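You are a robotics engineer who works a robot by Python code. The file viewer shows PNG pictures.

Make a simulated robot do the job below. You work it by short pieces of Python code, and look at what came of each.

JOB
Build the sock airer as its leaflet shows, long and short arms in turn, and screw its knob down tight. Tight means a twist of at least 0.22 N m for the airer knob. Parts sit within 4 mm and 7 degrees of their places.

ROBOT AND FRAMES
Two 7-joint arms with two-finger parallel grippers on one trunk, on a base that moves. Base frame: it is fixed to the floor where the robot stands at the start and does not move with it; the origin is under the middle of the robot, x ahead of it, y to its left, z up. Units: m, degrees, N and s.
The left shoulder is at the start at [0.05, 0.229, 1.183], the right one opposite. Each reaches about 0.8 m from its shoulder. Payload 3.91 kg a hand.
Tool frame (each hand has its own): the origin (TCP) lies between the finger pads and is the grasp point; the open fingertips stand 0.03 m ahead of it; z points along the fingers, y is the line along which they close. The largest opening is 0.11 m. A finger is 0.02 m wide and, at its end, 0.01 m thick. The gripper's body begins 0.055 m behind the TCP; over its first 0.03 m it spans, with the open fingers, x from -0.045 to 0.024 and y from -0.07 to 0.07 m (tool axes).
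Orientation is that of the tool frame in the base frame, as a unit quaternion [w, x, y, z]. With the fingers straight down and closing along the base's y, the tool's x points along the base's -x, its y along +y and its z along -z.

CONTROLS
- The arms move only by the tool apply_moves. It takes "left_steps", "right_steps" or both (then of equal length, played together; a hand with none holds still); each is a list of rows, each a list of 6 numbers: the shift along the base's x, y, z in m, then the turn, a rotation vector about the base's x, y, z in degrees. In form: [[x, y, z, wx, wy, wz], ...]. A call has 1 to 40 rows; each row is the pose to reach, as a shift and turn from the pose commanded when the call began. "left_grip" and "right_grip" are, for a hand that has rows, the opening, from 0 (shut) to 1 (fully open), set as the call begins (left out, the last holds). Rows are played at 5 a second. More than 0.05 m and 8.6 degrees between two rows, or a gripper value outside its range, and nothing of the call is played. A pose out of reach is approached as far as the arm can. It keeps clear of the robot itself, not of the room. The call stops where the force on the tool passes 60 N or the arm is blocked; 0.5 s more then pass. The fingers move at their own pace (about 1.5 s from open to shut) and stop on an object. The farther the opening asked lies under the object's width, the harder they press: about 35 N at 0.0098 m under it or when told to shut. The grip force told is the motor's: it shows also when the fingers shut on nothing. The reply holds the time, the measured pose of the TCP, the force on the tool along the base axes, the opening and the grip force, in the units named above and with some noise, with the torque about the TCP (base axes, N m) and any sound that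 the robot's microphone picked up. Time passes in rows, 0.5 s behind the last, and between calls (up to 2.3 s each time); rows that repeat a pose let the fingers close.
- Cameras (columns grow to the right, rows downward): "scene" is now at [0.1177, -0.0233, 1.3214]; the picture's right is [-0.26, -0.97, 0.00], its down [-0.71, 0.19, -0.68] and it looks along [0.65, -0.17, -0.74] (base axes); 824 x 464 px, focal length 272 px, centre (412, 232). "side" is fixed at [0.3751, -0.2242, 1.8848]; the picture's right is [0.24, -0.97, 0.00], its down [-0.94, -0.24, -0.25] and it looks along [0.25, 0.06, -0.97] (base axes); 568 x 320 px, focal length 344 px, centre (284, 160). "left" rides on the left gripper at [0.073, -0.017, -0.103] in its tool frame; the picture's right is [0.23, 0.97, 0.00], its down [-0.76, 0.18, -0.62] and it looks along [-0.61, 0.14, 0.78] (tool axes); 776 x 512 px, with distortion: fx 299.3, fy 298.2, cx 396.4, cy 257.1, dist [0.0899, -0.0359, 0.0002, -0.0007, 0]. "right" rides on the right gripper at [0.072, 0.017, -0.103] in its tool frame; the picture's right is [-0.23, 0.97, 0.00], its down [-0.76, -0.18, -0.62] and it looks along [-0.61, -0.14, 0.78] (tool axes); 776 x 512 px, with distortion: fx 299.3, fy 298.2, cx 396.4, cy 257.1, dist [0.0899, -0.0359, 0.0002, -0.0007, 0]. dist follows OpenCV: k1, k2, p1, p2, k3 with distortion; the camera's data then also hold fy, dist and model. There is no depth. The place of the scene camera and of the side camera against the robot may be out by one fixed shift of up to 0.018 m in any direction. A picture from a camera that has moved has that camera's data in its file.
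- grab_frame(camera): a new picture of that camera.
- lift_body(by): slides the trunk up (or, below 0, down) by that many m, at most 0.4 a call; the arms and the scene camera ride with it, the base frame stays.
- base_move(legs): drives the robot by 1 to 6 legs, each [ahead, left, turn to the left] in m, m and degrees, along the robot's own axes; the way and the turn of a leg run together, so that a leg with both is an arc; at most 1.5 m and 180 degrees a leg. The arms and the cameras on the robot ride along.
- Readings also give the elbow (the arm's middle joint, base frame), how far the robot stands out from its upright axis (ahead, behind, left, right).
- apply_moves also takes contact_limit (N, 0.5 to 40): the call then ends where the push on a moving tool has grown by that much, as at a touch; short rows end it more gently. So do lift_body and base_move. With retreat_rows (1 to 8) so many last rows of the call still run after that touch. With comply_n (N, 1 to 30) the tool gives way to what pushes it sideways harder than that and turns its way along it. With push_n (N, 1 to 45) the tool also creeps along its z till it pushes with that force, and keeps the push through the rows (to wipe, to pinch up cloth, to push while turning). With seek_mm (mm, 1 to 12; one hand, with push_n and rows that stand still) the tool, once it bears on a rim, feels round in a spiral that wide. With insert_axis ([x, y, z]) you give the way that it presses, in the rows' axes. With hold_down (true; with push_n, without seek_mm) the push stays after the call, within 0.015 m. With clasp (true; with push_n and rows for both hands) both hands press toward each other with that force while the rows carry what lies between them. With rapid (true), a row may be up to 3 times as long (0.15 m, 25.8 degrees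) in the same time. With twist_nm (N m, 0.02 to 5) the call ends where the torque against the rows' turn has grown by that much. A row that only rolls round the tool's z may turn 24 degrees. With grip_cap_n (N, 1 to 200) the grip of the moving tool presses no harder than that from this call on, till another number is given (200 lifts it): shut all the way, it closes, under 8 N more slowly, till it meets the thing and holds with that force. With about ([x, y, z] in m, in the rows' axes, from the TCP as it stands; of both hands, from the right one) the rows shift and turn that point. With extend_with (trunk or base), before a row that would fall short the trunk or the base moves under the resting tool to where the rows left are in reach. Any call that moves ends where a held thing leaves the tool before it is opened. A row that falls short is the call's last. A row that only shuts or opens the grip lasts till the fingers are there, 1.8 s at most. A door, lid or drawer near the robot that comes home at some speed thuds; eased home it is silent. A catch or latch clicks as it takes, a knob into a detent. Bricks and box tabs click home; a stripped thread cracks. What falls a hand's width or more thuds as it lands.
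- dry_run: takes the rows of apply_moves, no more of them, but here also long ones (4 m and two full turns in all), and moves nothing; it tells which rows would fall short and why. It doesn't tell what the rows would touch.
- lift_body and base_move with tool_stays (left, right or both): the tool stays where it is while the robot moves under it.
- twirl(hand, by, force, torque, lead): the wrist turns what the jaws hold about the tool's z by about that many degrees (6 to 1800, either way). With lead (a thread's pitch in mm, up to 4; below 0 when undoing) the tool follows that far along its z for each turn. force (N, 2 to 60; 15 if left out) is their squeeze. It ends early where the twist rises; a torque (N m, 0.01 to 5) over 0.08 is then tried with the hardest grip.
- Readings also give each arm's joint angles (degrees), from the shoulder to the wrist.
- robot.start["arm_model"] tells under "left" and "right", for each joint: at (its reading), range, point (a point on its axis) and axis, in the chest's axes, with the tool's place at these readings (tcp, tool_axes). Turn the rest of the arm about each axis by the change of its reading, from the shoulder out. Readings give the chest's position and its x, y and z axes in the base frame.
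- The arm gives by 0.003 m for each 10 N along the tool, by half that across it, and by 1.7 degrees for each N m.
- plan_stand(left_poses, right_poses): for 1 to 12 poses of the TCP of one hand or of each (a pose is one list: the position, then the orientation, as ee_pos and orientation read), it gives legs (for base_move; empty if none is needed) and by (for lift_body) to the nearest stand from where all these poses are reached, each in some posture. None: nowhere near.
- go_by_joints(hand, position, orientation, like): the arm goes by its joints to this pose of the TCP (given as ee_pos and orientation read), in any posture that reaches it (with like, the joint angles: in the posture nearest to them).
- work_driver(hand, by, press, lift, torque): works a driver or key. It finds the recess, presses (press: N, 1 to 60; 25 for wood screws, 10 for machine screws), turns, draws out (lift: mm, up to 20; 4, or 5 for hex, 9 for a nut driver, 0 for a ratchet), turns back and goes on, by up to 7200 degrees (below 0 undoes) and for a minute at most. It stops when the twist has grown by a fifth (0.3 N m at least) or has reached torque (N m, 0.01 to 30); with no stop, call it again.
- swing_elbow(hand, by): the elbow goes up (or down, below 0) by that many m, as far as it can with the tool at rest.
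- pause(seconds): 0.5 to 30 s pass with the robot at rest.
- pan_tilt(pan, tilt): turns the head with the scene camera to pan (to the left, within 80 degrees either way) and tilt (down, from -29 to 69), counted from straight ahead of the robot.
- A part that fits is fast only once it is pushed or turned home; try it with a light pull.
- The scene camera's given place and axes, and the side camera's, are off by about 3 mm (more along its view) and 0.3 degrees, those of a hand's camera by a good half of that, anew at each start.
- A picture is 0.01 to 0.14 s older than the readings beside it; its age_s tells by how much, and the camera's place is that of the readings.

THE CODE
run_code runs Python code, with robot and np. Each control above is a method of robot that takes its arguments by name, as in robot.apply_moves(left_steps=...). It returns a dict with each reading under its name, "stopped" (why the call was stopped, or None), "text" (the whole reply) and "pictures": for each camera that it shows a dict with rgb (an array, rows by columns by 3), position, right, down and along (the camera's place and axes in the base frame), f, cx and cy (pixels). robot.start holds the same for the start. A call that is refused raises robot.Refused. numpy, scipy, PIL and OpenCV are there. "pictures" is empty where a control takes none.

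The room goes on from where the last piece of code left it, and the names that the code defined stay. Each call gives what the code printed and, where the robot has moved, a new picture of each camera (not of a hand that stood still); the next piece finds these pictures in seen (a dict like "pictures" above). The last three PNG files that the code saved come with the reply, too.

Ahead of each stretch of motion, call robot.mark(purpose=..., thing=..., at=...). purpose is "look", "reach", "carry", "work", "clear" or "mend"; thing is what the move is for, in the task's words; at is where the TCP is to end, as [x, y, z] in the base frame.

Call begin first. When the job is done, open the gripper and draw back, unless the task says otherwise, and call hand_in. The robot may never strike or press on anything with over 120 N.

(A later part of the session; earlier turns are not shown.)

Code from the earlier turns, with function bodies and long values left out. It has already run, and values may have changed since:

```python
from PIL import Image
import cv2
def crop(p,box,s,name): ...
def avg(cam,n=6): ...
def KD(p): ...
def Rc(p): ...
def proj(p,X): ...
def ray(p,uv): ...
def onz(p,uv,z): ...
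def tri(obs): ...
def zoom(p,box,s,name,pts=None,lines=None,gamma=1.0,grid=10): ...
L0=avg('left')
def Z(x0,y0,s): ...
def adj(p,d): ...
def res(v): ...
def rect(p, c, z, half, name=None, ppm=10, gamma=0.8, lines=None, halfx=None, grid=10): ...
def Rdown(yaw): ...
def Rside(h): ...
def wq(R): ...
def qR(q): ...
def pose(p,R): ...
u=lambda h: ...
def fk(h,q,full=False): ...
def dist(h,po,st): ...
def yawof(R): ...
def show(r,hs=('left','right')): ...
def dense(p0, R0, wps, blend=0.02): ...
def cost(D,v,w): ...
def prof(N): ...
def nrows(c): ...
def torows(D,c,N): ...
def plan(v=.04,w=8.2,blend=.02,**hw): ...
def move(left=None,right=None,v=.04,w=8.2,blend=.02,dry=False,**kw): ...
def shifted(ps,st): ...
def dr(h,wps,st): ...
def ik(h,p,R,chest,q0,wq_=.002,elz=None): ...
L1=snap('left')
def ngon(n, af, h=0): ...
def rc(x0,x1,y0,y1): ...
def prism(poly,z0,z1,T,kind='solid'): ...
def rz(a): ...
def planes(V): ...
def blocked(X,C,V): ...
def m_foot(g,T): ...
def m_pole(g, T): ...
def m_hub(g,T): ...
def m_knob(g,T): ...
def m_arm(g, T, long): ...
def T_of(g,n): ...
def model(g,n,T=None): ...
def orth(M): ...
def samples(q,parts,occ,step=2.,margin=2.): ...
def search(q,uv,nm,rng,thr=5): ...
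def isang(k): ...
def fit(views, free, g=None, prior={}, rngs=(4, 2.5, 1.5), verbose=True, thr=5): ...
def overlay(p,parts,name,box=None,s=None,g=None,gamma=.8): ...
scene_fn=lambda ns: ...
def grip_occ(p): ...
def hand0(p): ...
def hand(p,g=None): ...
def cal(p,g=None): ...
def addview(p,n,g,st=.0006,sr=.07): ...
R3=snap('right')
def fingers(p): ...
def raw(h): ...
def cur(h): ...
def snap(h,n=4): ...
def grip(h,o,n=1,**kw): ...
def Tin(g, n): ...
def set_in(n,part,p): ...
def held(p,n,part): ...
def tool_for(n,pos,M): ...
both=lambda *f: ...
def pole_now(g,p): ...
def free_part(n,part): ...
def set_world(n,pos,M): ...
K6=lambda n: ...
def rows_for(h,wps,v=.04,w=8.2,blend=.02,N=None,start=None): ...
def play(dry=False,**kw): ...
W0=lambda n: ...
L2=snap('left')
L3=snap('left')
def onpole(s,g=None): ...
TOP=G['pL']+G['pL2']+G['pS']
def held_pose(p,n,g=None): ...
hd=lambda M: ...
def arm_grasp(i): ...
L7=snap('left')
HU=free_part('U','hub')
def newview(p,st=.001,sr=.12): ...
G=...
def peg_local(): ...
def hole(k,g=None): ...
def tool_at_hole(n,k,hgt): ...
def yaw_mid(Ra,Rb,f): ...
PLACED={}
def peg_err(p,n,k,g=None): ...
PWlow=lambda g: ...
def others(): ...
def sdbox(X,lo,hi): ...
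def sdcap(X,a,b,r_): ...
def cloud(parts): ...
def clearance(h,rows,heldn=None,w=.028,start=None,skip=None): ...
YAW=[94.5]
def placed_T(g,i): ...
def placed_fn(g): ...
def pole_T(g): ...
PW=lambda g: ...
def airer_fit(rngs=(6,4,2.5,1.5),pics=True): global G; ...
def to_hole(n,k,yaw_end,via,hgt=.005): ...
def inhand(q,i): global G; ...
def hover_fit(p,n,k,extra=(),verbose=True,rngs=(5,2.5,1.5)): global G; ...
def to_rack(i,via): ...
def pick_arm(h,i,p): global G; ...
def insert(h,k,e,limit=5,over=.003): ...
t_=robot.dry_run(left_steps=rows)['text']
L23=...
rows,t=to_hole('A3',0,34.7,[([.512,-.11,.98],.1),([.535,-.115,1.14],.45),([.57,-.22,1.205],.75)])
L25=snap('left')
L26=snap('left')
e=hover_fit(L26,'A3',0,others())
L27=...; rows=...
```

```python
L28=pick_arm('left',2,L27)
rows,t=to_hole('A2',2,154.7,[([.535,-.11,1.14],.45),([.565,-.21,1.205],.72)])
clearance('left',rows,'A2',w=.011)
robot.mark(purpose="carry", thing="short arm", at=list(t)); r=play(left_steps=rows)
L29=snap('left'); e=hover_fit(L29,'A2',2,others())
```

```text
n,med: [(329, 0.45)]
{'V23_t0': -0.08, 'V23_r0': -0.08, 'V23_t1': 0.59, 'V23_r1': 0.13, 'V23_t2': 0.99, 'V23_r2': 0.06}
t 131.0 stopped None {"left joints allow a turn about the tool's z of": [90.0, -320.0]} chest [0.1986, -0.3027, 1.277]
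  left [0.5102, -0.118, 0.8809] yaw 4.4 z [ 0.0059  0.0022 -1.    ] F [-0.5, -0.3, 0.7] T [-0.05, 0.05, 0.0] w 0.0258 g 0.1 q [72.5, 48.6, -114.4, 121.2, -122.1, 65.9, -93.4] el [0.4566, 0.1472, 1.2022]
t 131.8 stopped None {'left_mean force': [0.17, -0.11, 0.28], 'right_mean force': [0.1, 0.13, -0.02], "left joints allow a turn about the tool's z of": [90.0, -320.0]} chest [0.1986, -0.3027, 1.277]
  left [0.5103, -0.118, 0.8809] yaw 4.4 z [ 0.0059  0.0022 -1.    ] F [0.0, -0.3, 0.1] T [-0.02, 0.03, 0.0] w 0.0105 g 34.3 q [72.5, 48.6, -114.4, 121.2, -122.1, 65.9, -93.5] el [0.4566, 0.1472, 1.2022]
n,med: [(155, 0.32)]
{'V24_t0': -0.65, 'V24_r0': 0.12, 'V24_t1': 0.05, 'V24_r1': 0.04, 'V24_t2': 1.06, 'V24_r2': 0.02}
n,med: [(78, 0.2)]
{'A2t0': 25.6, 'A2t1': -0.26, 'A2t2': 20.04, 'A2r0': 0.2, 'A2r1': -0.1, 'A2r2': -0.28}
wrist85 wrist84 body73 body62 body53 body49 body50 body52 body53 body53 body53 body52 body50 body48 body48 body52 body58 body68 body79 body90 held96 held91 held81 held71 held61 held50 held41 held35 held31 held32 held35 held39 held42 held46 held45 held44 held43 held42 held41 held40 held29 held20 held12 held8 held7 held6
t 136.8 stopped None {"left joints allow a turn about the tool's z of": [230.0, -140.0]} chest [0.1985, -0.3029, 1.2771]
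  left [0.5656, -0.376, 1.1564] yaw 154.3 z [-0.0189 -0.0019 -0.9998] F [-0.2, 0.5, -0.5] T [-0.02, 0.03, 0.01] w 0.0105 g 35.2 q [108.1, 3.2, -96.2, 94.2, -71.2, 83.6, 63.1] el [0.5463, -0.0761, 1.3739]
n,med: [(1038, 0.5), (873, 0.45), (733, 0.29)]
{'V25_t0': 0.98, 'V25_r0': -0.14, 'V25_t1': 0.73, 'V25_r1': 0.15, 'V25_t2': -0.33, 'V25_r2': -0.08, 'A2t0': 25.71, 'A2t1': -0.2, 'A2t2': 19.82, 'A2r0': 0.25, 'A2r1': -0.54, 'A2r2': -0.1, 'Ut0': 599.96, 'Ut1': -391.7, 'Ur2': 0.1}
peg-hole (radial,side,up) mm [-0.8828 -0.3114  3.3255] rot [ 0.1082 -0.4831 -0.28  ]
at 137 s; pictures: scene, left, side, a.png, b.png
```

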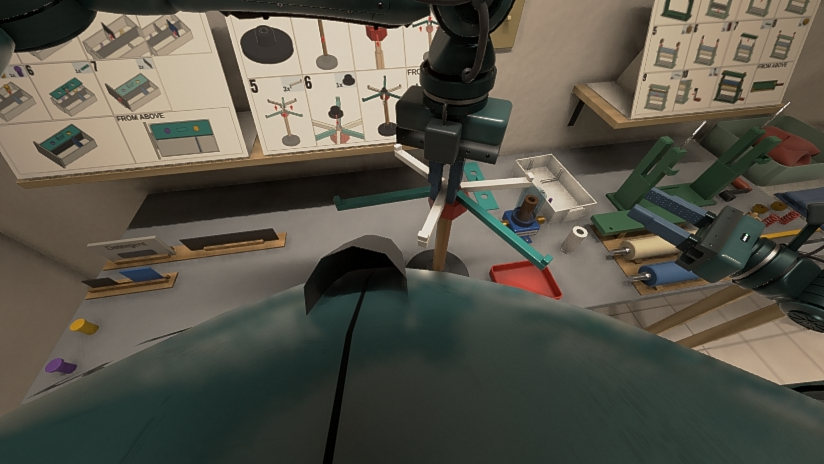

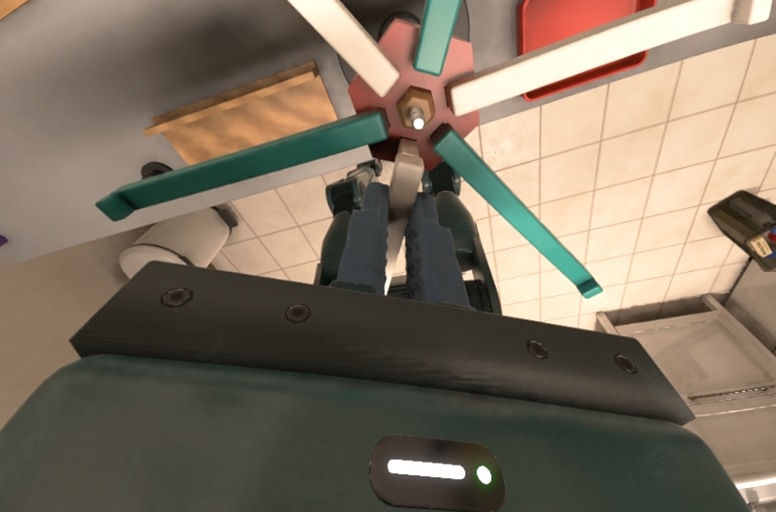

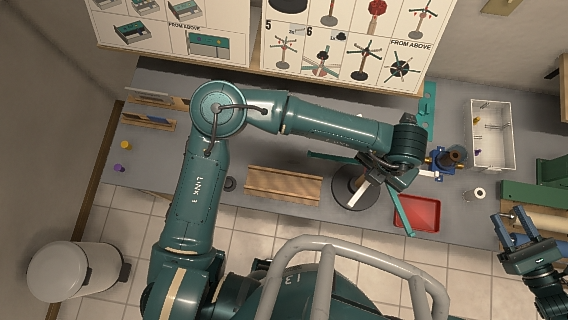

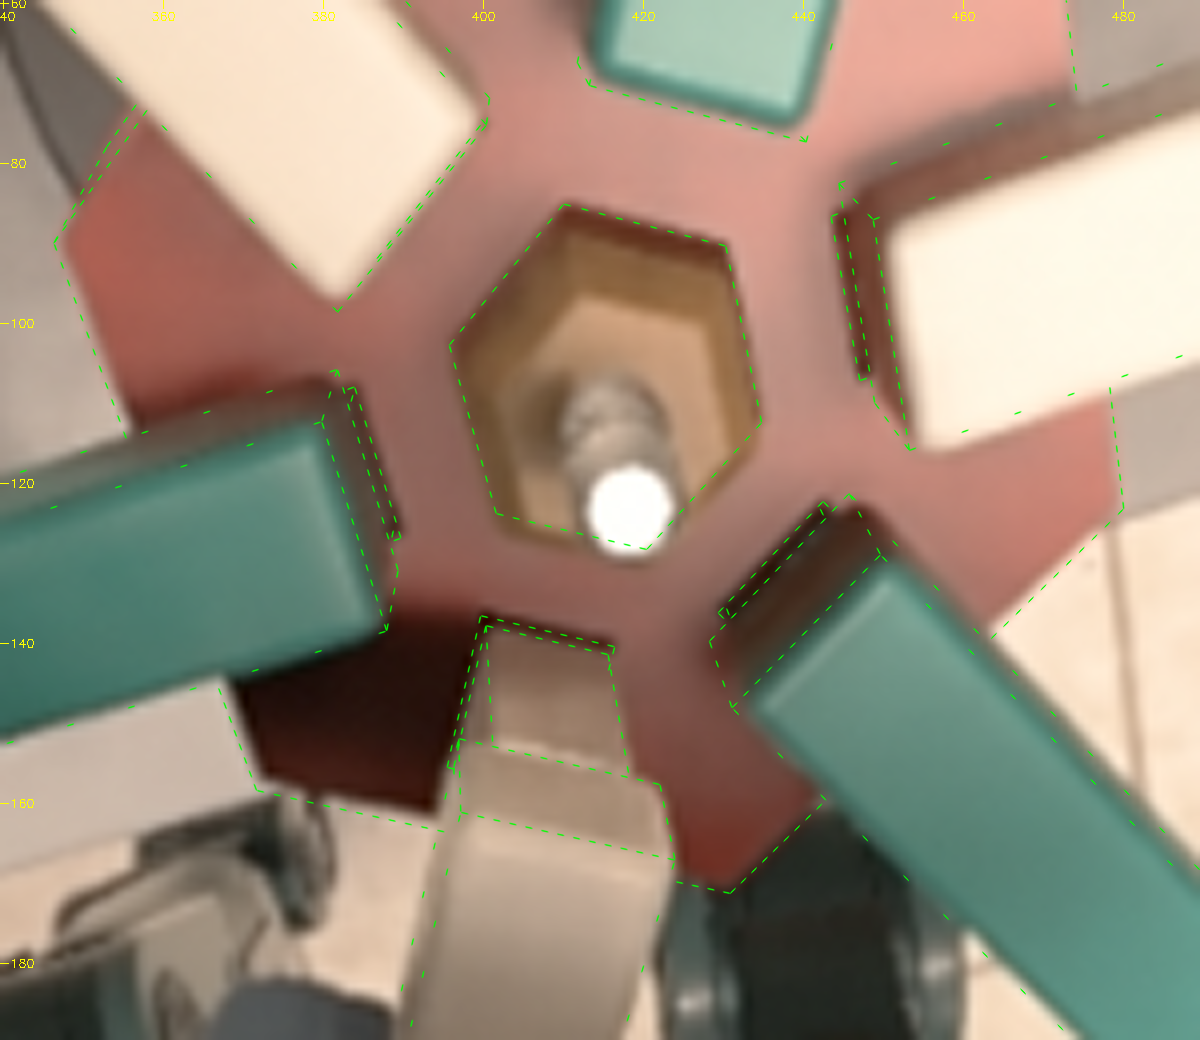

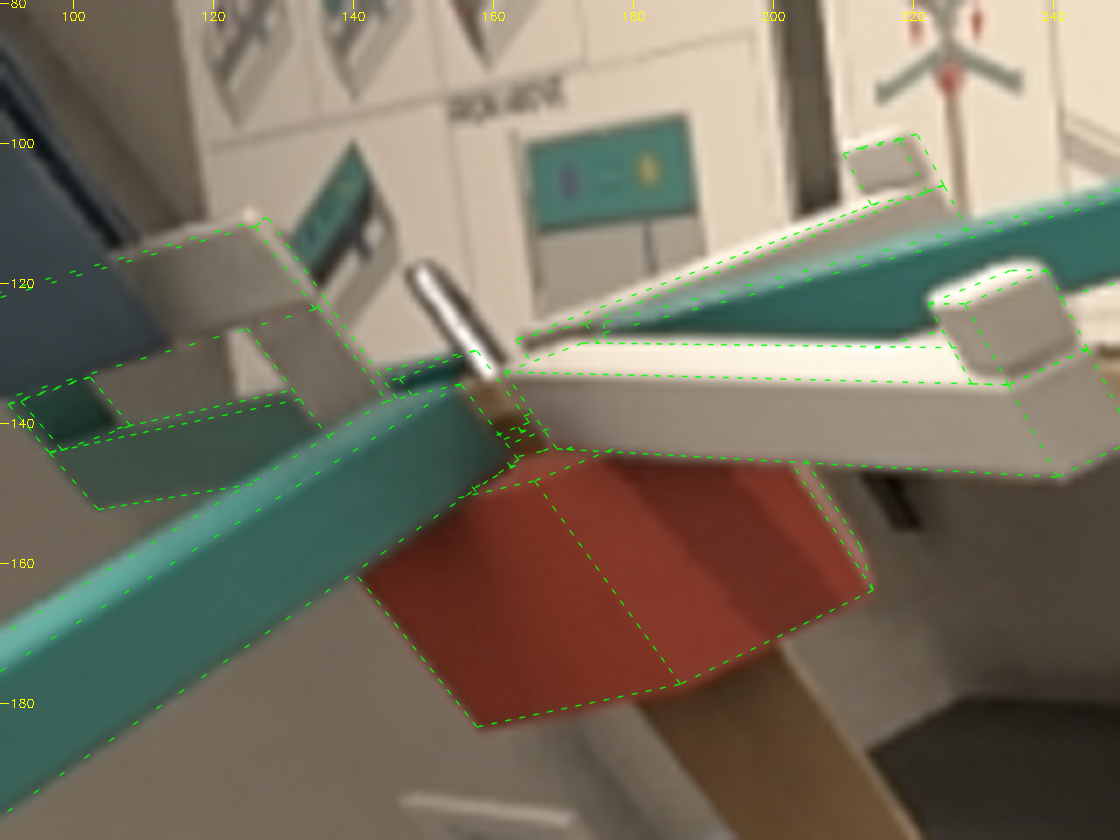

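```python
dep=insert('left',2,e)
L30=snap('left'); e=hover_fit(L30,'A2',2,others())
kc=[G['kx'],G['ky']]
a=np.hstack([rect(cal(p),kc,G['zt']+G['kH'],.03,ppm=9,gamma=.6,lines=[np.r_[V[10:],V[10:11]] for V in [model(G,'knob')[1][0]]]) for p in (L0,L3,L2)]); Image.fromarray(a).save('b.png')
a=np.hstack([cv2.resize((255*(p['rgb'][y:y+130,x:x+160]/255)**.55).astype(np.uint8),None,fx=5,fy=5,interpolation=cv2.INTER_CUBIC) for p,x,y in ((R3,0,90),(L3,110,0))]); Image.fromarray(a).save('c.png')
```

```text
t 139.2 stopped stopped in row 8 (left hand): the force on the tool changed by as much as was asked; the commanded pose now lies on the row's line, as far along as the tool got {"left joints allow a turn about the tool's z of": [230.0, -140.0], 'stopped in row 8 (left hand)': "the force on the tool changed by as much as was asked; the commanded pose now lies on the row's line, as far along as the tool got"} chest [0.1985, -0.3026, 1.2771]
  left [0.5629, -0.3738, 1.1318] yaw 154.1 z [-0.0174 -0.0042 -0.9998] F [0.9, 0.0, 0.5] T [0.0, -0.04, -0.02] w 0.0105 g 35.0 q [106.1, 3.1, -98.2, 95.5, -73.5, 81.3, 64.0] el [0.5473, -0.0768, 1.3615]
peg depth mm 21.274541064169384
n,med: [(995, 0.56), (802, 0.48), (709, 0.3)]
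{'V26_t0': 1.57, 'V26_r0': -0.03, 'V26_t1': -0.23, 'V26_r1': 0.2, 'V26_t2': 0.42, 'V26_r2': -0.05, 'A2t0': 25.66, 'A2t1': -0.1, 'A2t2': 19.9, 'A2r0': 0.37, 'A2r1': -0.48, 'A2r2': -0.15, 'Ut0': 599.61, 'Ut1': -392.01, 'Ur2': 0.03}
peg-hole (radial,side,up) mm [  0.2187  -0.5825 -20.346 ] rot [-0.0257 -0.4129 -0.3388]
at 139 s; pictures: scene, right, left, side, a.png, b.png, c.png
```

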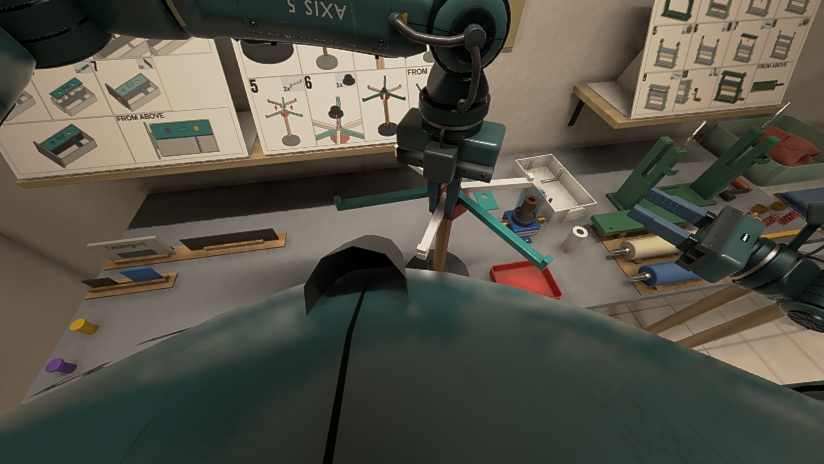

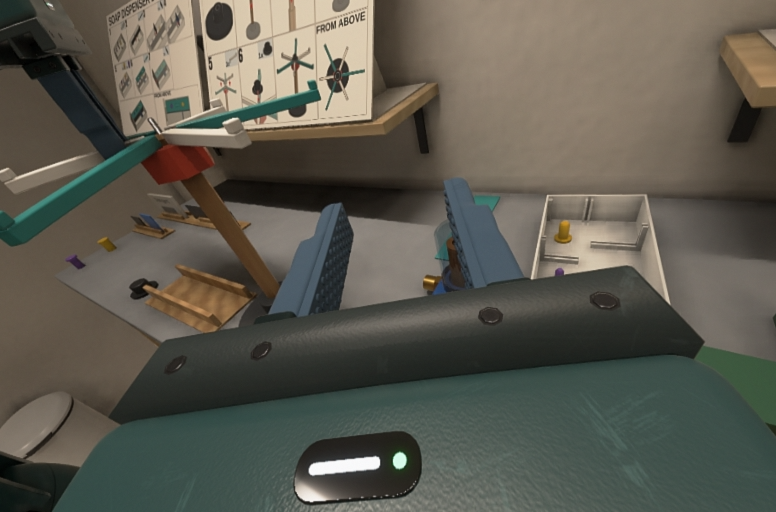

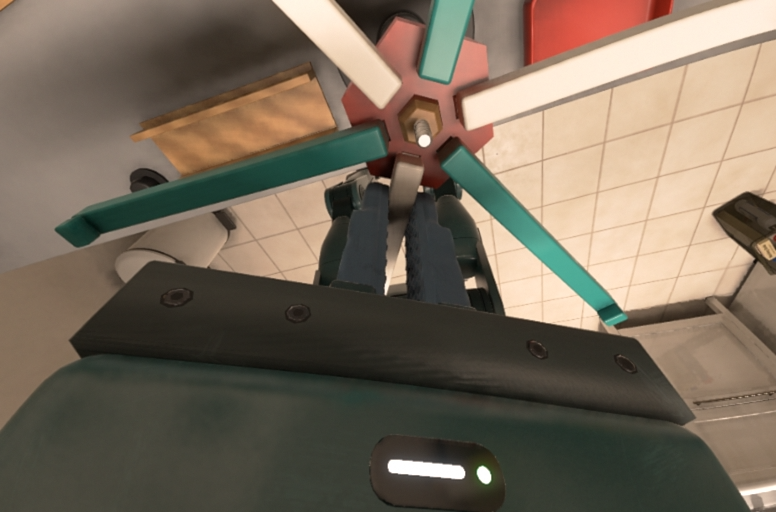

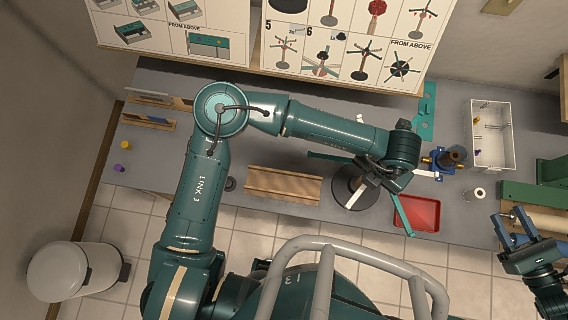

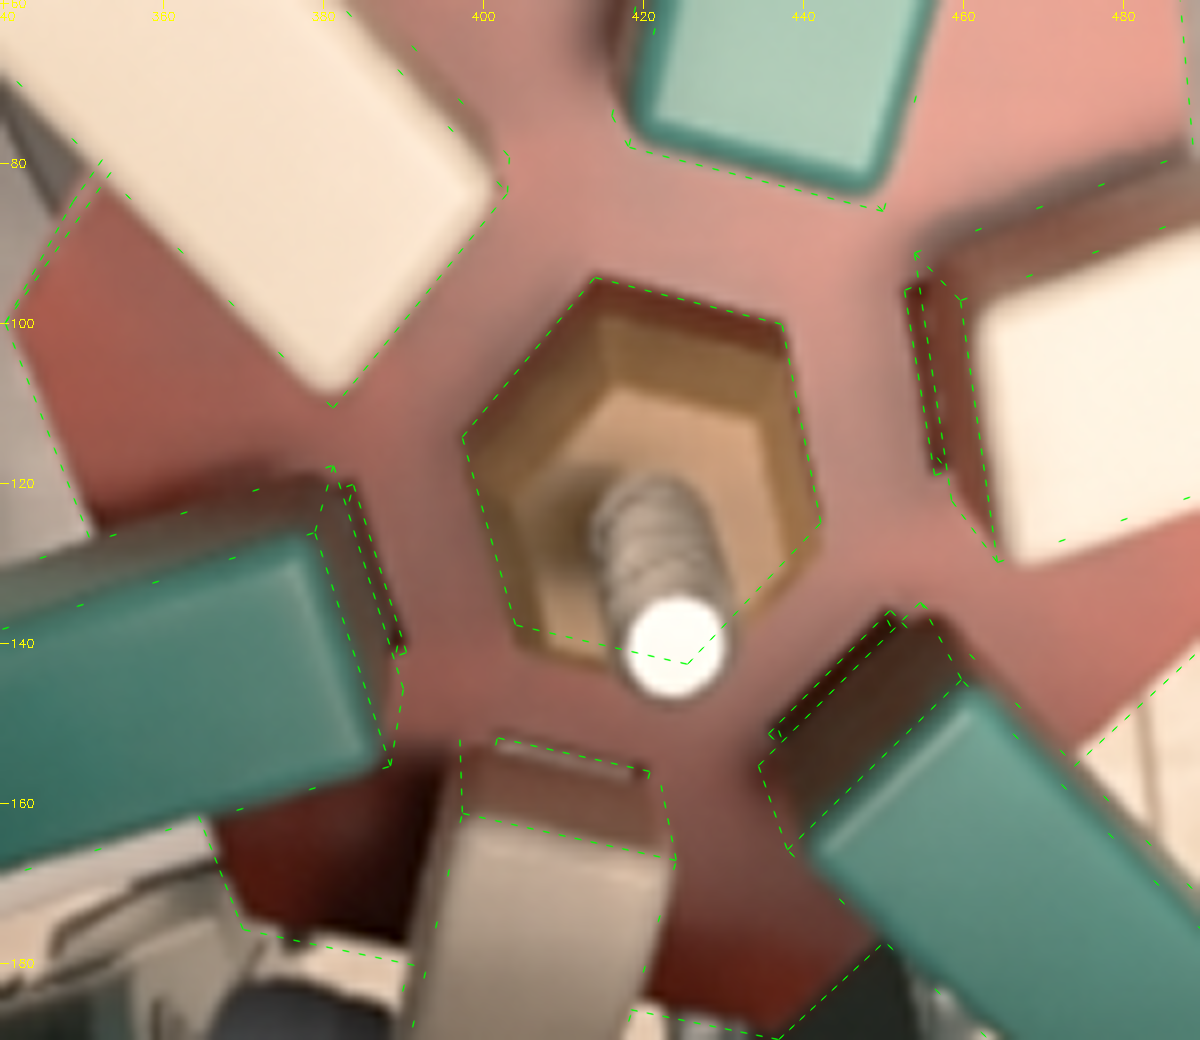

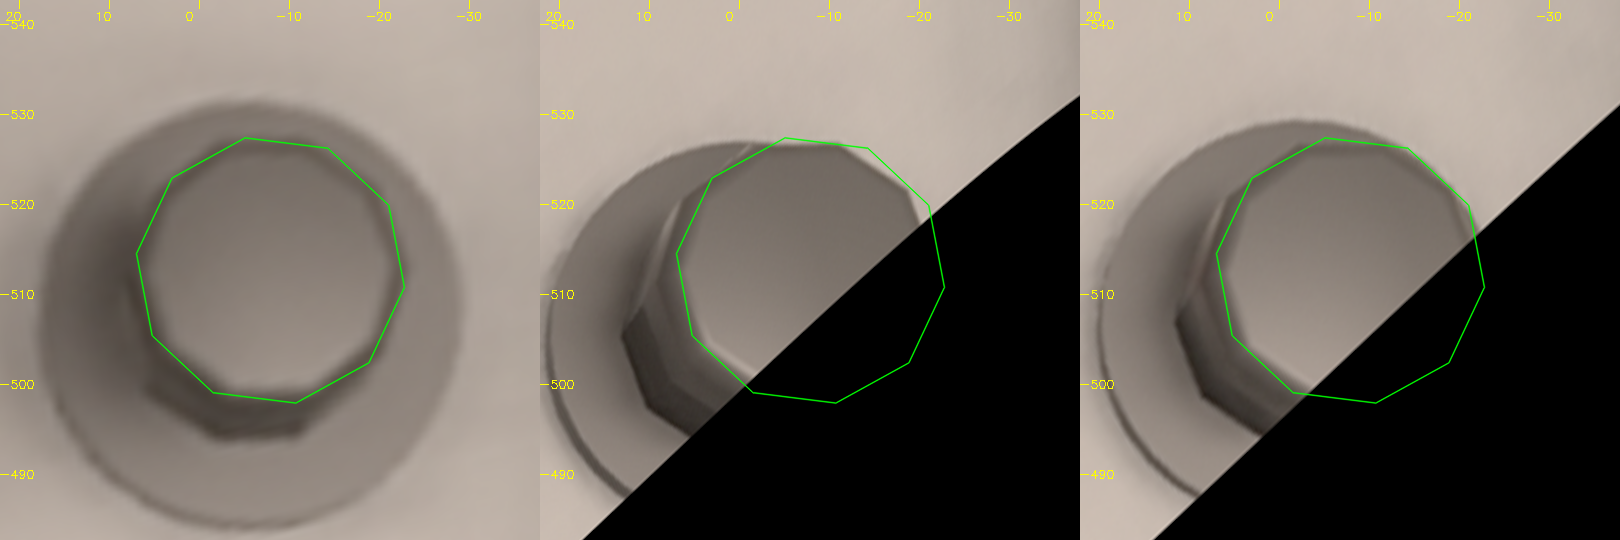

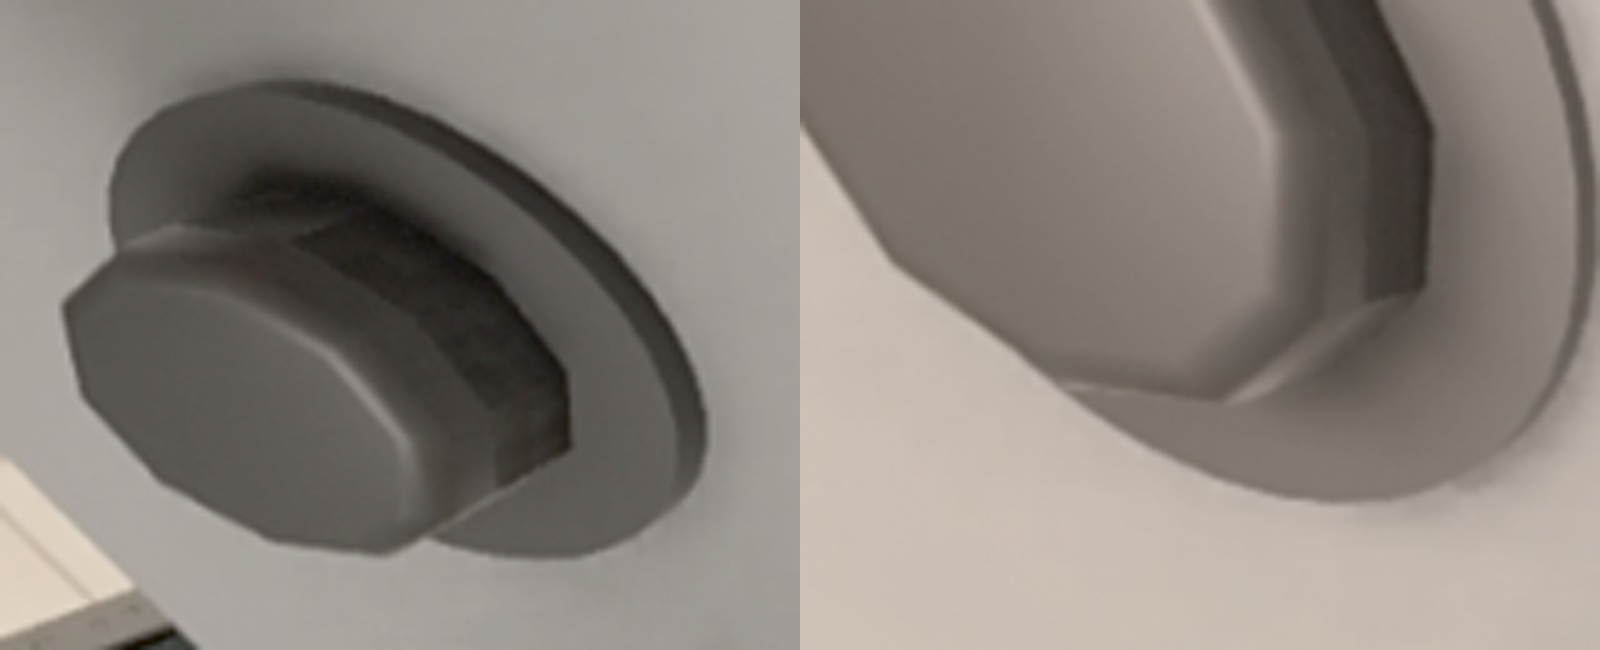

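```python
PLACED[2]=2; G['kh']=.5
def m_knob(g,T): return [prism(ngon(32,g['kD']),0,g['kT'],T,'round'),prism(ngon(10,g['kAF']),g['kT'],g['kH'],T)]
G=fit([(p,scene_fn(['knob'])) for p in (L0,L1,L2,R3,L7,L27)],['kx','ky','kh','kD','kT','kAF','kH'],rngs=(2,1.5),prior={'kh':(.5,1.)})
kp=np.array([G['kx'],G['ky'],G['zt']+G['kT']+.0025+.03]); Rk=Rdown(G['kh']+162)
p0,R0_=cur('left')
rows=rows_for('left',[(p0+[0,0,.06],R0_),(np.array([.535,-.22,1.195]),Rk),(np.array([.515,-.05,1.1]),Rk),(kp+[0,0,.09],Rk),(kp+[0,0,.03],Rk)],blend=.04)
clearance('left',rows,w=.042)
t_=robot.dry_run(left_steps=rows)['text']; print(len(rows),t_)
if 'every row' in t_:
    robot.mark(purpose="clear", thing="short arm", at=list(raw('left')[0])); r=grip('left',.23)
    robot.mark(purpose="reach", thing="knob", at=list(kp))
    r=play(left_steps=rows,left_grip=.38)
    L31=snap('left'); AV=airer_fit(rngs=(8,5,3,1.5)); overlay(L31,model(G,'knob'),'a.png',gamma=.6)
```

```text
n,med: [(122, 0.19), (123, 0.16), (165, 0.53), (217, 0.2), (116, 0.39), (151, 0.33)]
{'kx': 512.71, 'ky': -7.74, 'kh': 0.45, 'kD': 49.77, 'kT': 4.67, 'kAF': 29.93, 'kH': 22.36}
fing4 fing6 fing19 fing34 fing41 fing50 fing50 fing54 fing58 fing54 fing54 fing58 fing60 fing59 fing60 fing64 fing73 fing86 fing100 body103 body107 body115 body118 body123 body127 body132 body137 body141 body146 body151 body155 body162 body166 body171 body174 body176
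18 every row is in reach
t 139.8 stopped None {'left_mean force': [0.12, 0.25, 0.1], 'right_mean force': [-0.25, 0.1, 0.14], "left joints allow a turn about the tool's z of": [230.0, -140.0]} chest [0.1986, -0.3027, 1.2771]
  left [0.5628, -0.3738, 1.1317] yaw 154.1 z [-0.0174 -0.0042 -0.9998] F [0.2, 0.8, 1.0] T [0.0, -0.03, 0.02] w 0.026 g 0.1 q [106.1, 3.1, -98.2, 95.5, -73.5, 81.3, 64.1] el [0.5473, -0.0768, 1.3615]
t 143.9 stopped None {"left joints allow a turn about the tool's z of": [220.0, -130.0]} chest [0.1986, -0.3027, 1.2767]
  left [0.5112, -0.0071, 0.8872] yaw 162.5 z [ 0.0003  0.002  -1.    ] F [-0.6, -0.2, -0.7] T [-0.02, -0.02, 0.01] w 0.0417 g 0.1 q [80.9, 66.8, -123.1, 120.8, -117.8, 57.7, 45.8] el [0.3814, 0.2064, 1.2442]
n,med: [(870, 0.46), (832, 0.27), (643, 0.17)]
{'Ut0': 599.89, 'Ut1': -391.17, 'Ut2': 1072.35, 'Ur0': 0.62, 'Ur1': 0.85, 'Ur2': 0.09, 'd1h': 3.3, 'e1h': -0.09, 'd4h': 1.88, 'e4h': 0.24, 'd5h': 2.9, 'e5h': 0.03, 'd6h': 1.71, 'e6h': -0.58, 'd3h': 2.08, 'e3h': -0.26, 'd2h': 3.55, 'e2h': -0.2}
at 144 s; pictures: scene, left, side, b.png, c.png, a.png
```

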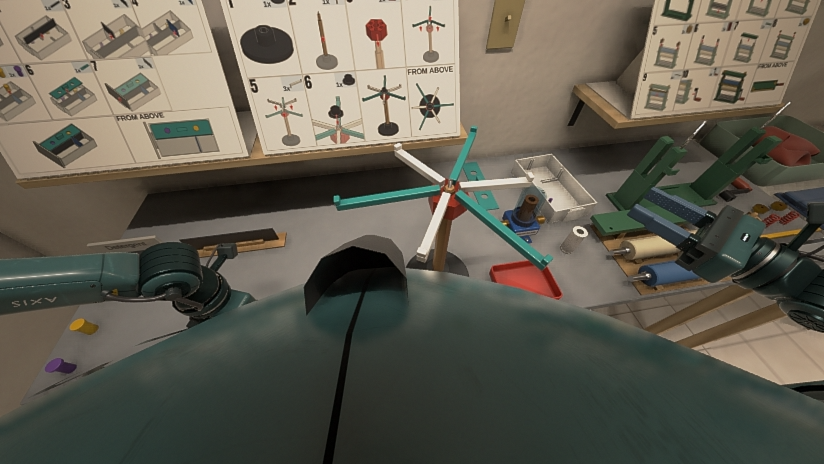

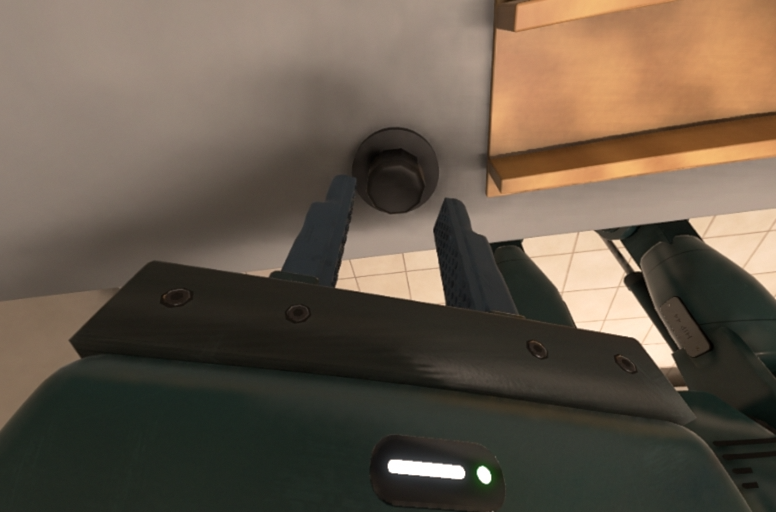

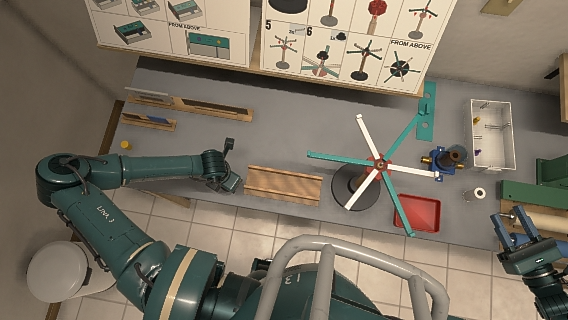

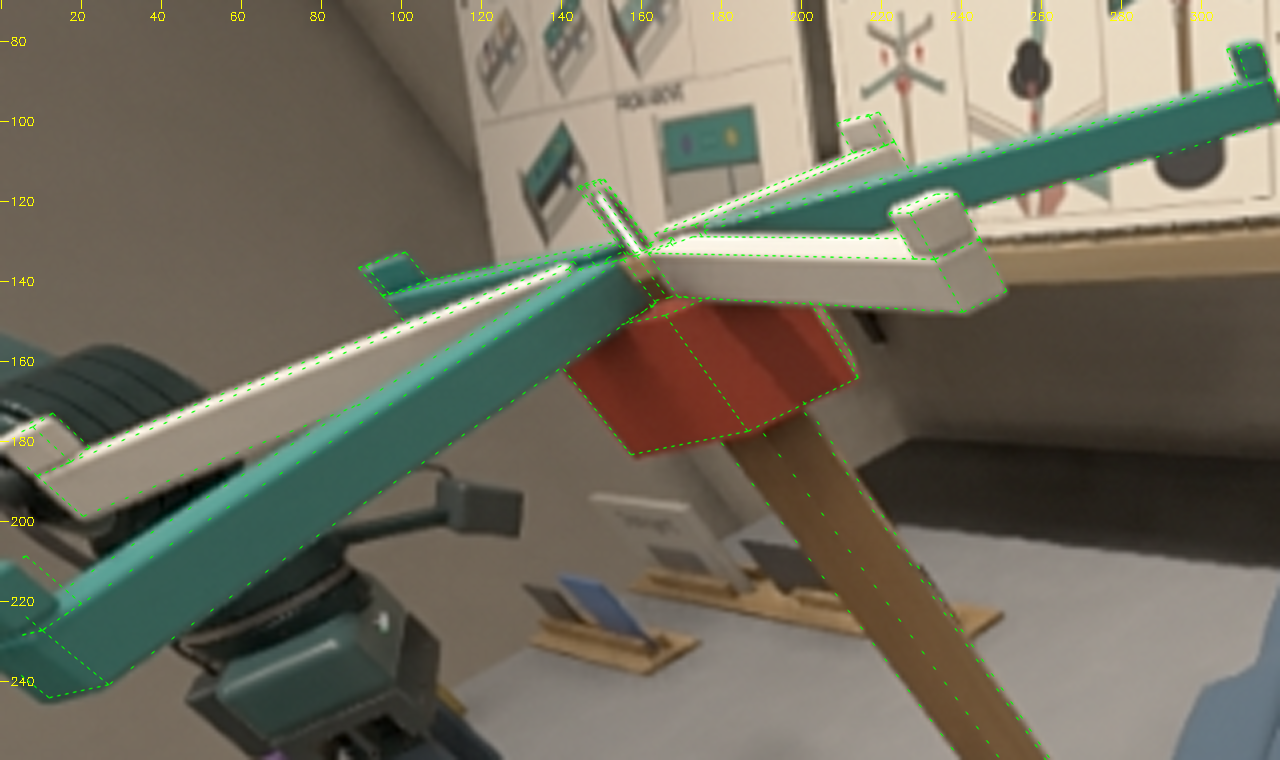

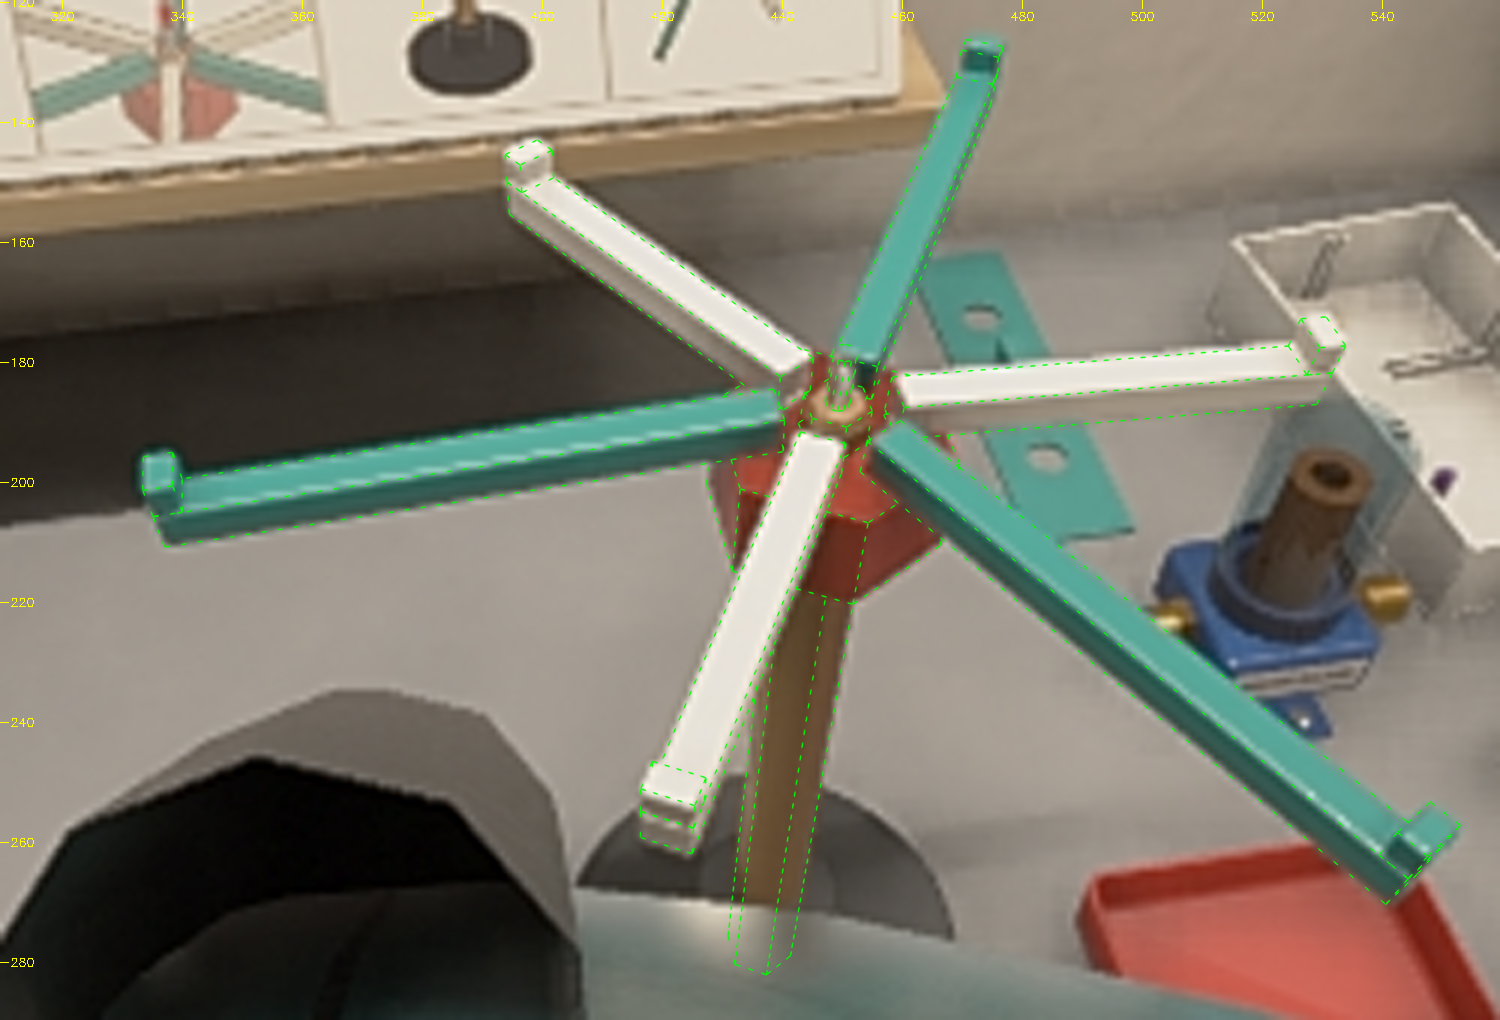

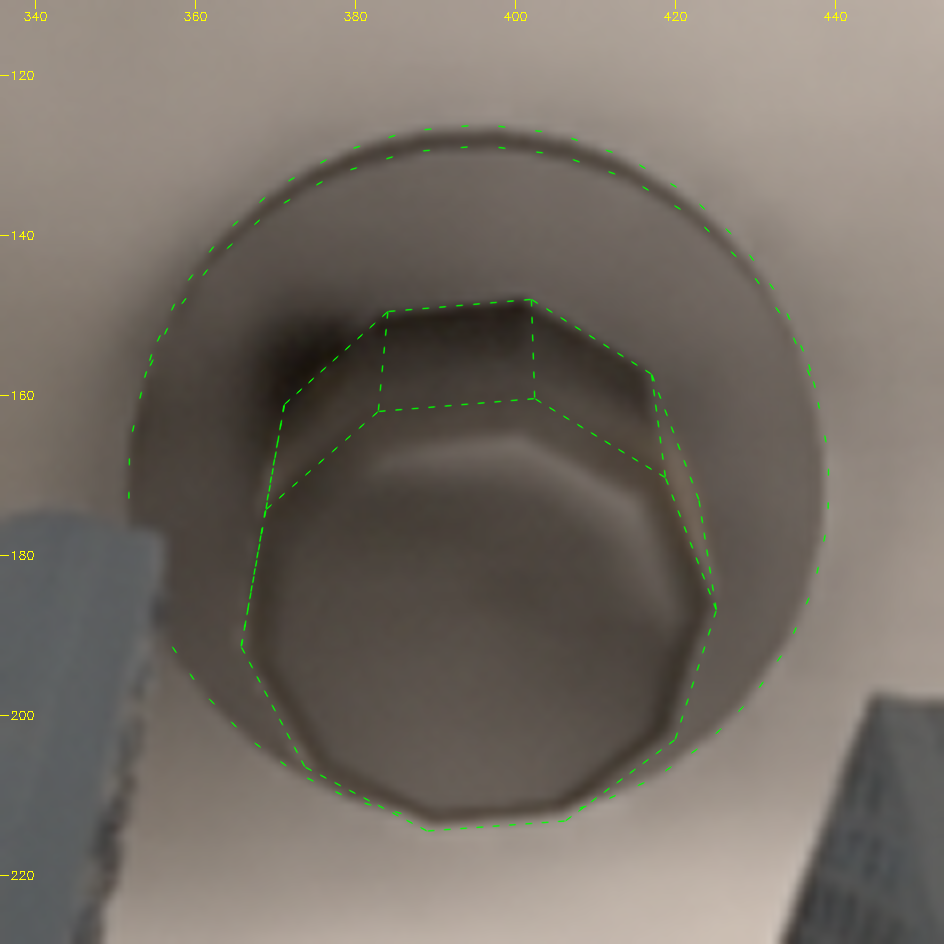

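```python
def m_knob(g,T): return [prism(ngon(32,g['kD']),0,g['kT'],T,'round'),prism(ngon(10,g['kAF']),g['kT'],.017,T,'peg'),prism(ngon(10,.028),.017,.0235,T,'draw')]
pr=newview(L31,.0008,.03); pr[L31['id']+'t2']=(0.0005,.0004)
G=fit([(L31,scene_fn(['knob']))],list(pr),prior=pr,rngs=(3,1.5))
robot.mark(purpose="reach", thing="knob", at=list(kp))
r=move(left=[(kp,Rk)],v=.012,contact_limit=6)
r=grip('left',0)
L32=snap('left'); set_in('K','knob',L32); G['Kt1']=0.
G=fit([(L32,held(L32,'K','knob'))],['Kt0','Kt1','Kt2','Kr2'],prior={'Kt2':(G['Kt2'],.001)}); print(Tin(G,'K'))
overlay(L32,held(L32,'K','knob')(G),'a.png',gamma=.6)
```

```text
n,med: [(125, 0.15)]
{'V27_t0': 0.25, 'V27_r0': -0.0, 'V27_t1': -0.18, 'V27_r1': 0.0, 'V27_t2': 0.47, 'V27_r2': -0.0}
t 145.7 stopped None {"left joints allow a turn about the tool's z of": [220.0, -130.0]} chest [0.1986, -0.3027, 1.2767]
  left [0.5137, -0.006, 0.8564] yaw 162.5 z [ 0.0003  0.002  -1.    ] F [0.5, 0.2, -0.4] T [0.03, -0.02, 0.04] w 0.0417 g 0.0 q [76.5, 63.8, -123.3, 115.8, -120.2, 53.7, 46.6] el [0.3956, 0.1959, 1.2291]
t 146.2 stopped None {'left_mean force': [-0.33, 0.14, -0.13], 'right_mean force': [0.09, -0.15, -0.18], "left joints allow a turn about the tool's z of": [220.0, -130.0]} chest [0.1985, -0.3027, 1.2767]
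  left [0.5147, -0.0056, 0.8556] yaw 162.6 z [-0.0034  0.0046 -1.    ] F [-0.7, 1.1, 0.9] T [0.0, 0.02, 0.0] w 0.0308 g 35.2 q [76.6, 63.5, -123.2, 115.5, -119.5, 53.8, 46.2] el [0.3925, 0.1939, 1.2329]
n,med: [(81, 0.26)]
{'Kt0': -0.62, 'Kt1': 0.05, 'Kt2': 36.33, 'Kr2': -1.68}
(array([-0.0006,  0.    ,  0.0363]), array([[ 0.9423, -0.3346, -0.0034],
       [-0.3346, -0.9423, -0.0028],
       [-0.0022,  0.0037, -1.    ]]))
at 146 s; pictures: scene, left, side, a.png
```

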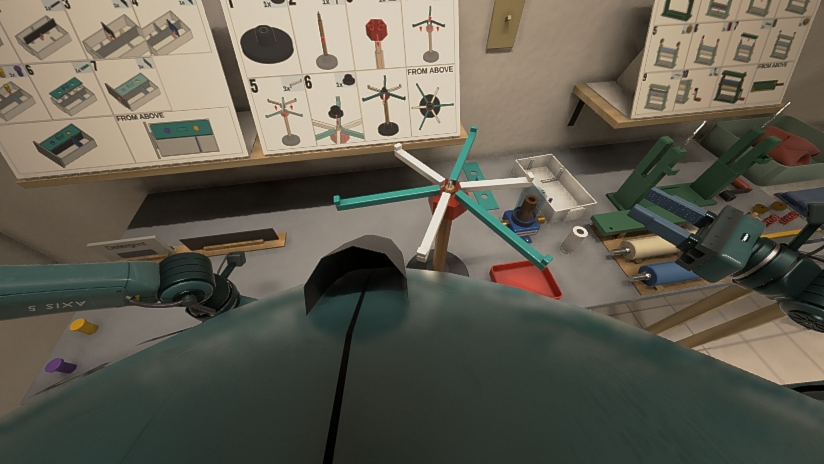

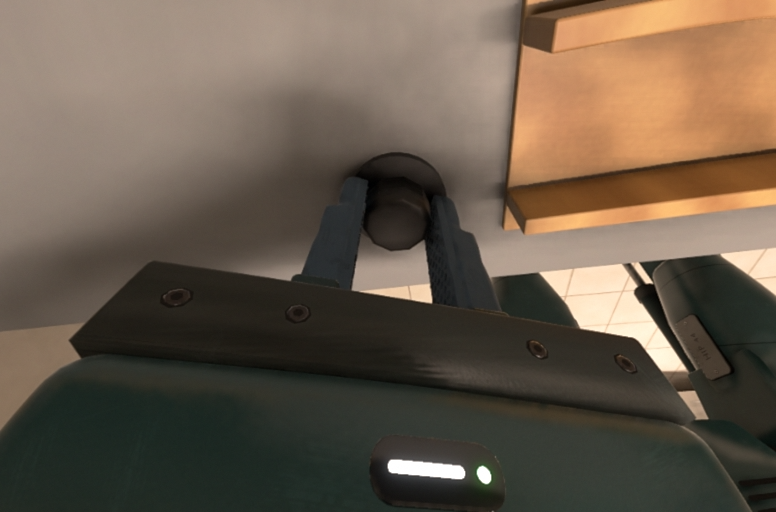

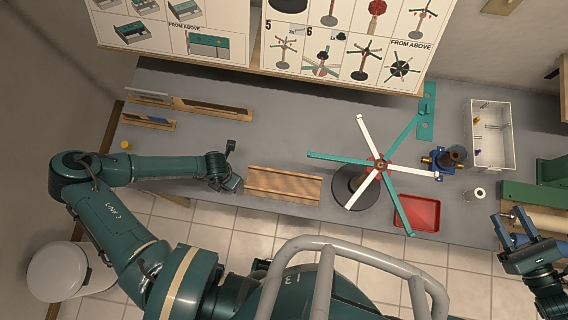

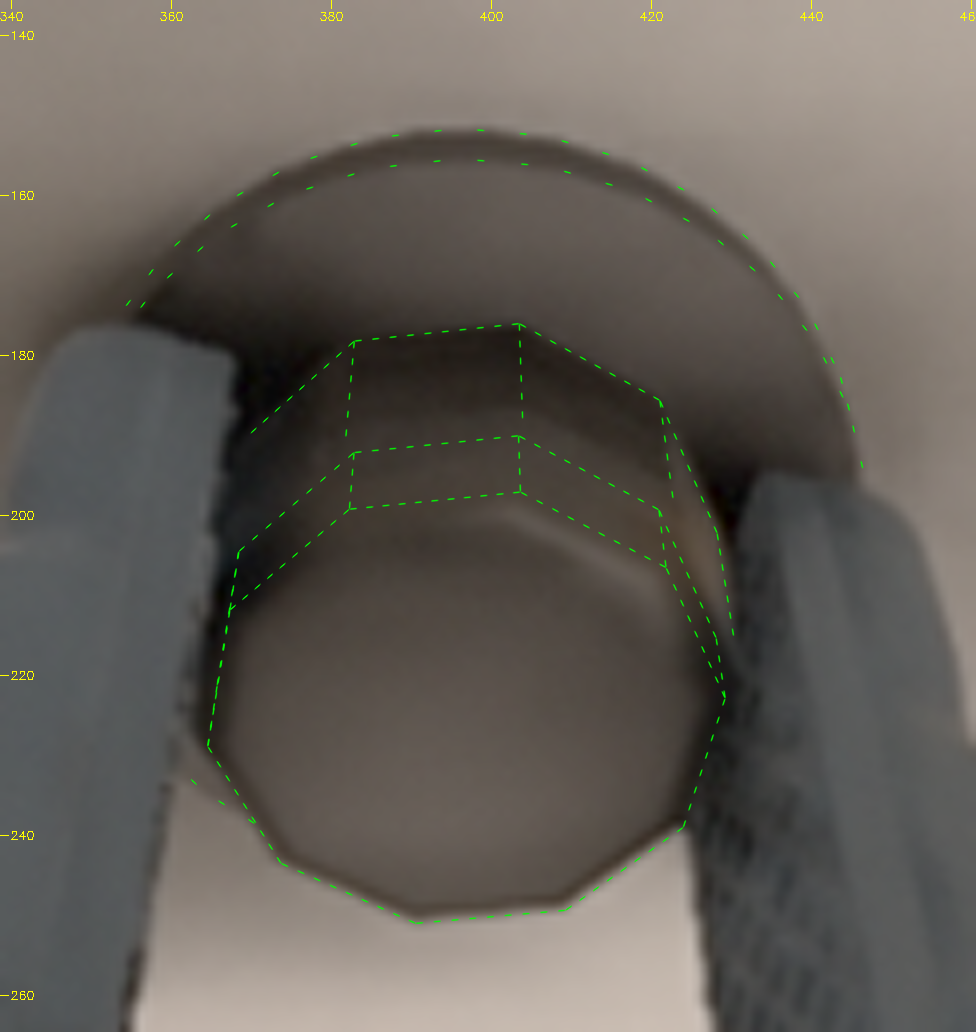

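```python
zk=Z(340,60,8)
tip,er=tri([(cal(L30),zk(674,647)),(cal(L29),zk(630,508)),(cal(L26),zk(674,606)),(cal(L25),zk(626,477))]); print('stud tip',tip,er)
a,M=pole_T(G); print(a+M[:,2]*TOP)
def knob_tool(pos,yaw):
    a,Mi=Tin(G,'K'); M0=Rdown(yaw).as_matrix()@Mi; return tool_for('K',pos,rz(hd(M0)))
STUD=np.array([tip[0],tip[1],(tip[2]+(a+M[:,2]*TOP)[2])/2])
t,R_=knob_tool(STUD+[0,0,.005],240); p0,R0_=cur('left')
rows=rows_for('left',[(p0+[0,0,.07],R0_),(np.array([.535,-.08,1.14]),Rdown(195)),(np.array([.565,-.2,1.21]),Rdown(215)),(t+[0,0,.035],R_),(t,R_)],blend=.035)
clearance('left',rows,'K',w=.031)
robot.mark(purpose="carry", thing="knob", at=list(t)); r=play(left_steps=rows)
def knob_fit(extra=True,inhand=True):
    global G
    p=snap('left'); pr=newview(p,.001,.05); HK=held(p,'K','knob'); ex=others() if extra else ()
    for kk in ('Kt0','Kt1','Kt2'): pr[kk]=(G[kk],.0003)
    for kk in ('Ut0','Ut1'): pr[kk]=(G[kk],.0005)
    G=fit([(p,both(HK,HU,PWlow,placed_fn,scene_fn(['foot'])))]+[(e,both(HK,HU,PWlow,placed_fn)) for e in ex],list(pr),prior=pr,rngs=(5,2.5,1.5))
    a,M=held_pose(p,'K'); b,Mp_=pole_T(G); print('knob - stud tip mm',(a-b-Mp_[:,2]*TOP)*1000,'knob',a,'axis',M[:,2])
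    overlay(p,both(HK,HU,placed_fn)(G),'a.png',box=(320,90,490,260),s=6,gamma=.6)
    if ex: overlay(ex[0],both(HK,HU,PW,placed_fn)(G),'b.png',box=(90,60,230,190),s=8)
    return p
L33=knob_fit()
```

```text
stud tip [ 0.6002 -0.3917  1.1259] [array([-0.4, -0.6]), array([0.2, 0.7]), array([ 0.5, -0. ]), array([-0.6, -0. ])]
[ 0.5999 -0.3911  1.1284]
wrist186 wrist185 body177 body170 body160 body152 body142 body135 body127 body120 body114 body108 body102 body99 body99 body102 body103 held105 held89 held73 held60 held51 held49 held52 held54 held57 held56 held56 held60 held58 held53 held44 held38 held36 held25 held14 held9 held4
t 150.4 stopped None {"left joints allow a turn about the tool's z of": [310.0, -60.0]} chest [0.1986, -0.3026, 1.2771]
  left [0.5999, -0.3908, 1.1665] yaw -120.0 z [ 0.003  -0.0052 -1.    ] F [0.3, 0.3, -0.4] T [-0.02, 0.03, -0.01] w 0.031 g 35.0 q [111.6, -0.8, -100.0, 84.4, -67.4, 82.2, 141.8] el [0.5388, -0.099, 1.3863]
n,med: [(804, 0.45), (943, 0.43), (823, 0.28)]
{'V28_t0': 0.15, 'V28_r0': 0.01, 'V28_t1': 1.34, 'V28_r1': 0.11, 'V28_t2': 0.61, 'V28_r2': 0.37, 'Kt0': -0.41, 'Kt1': -0.07, 'Kt2': 36.02, 'Ut0': 599.57, 'Ut1': -391.49}
knob - stud tip mm [-0.3249  0.2099  3.2578] knob [ 0.5991 -0.3913  1.1317] axis [-0.0043  0.0033  1.    ]
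at 150 s; pictures: scene, left, side, a.png, b.png
```

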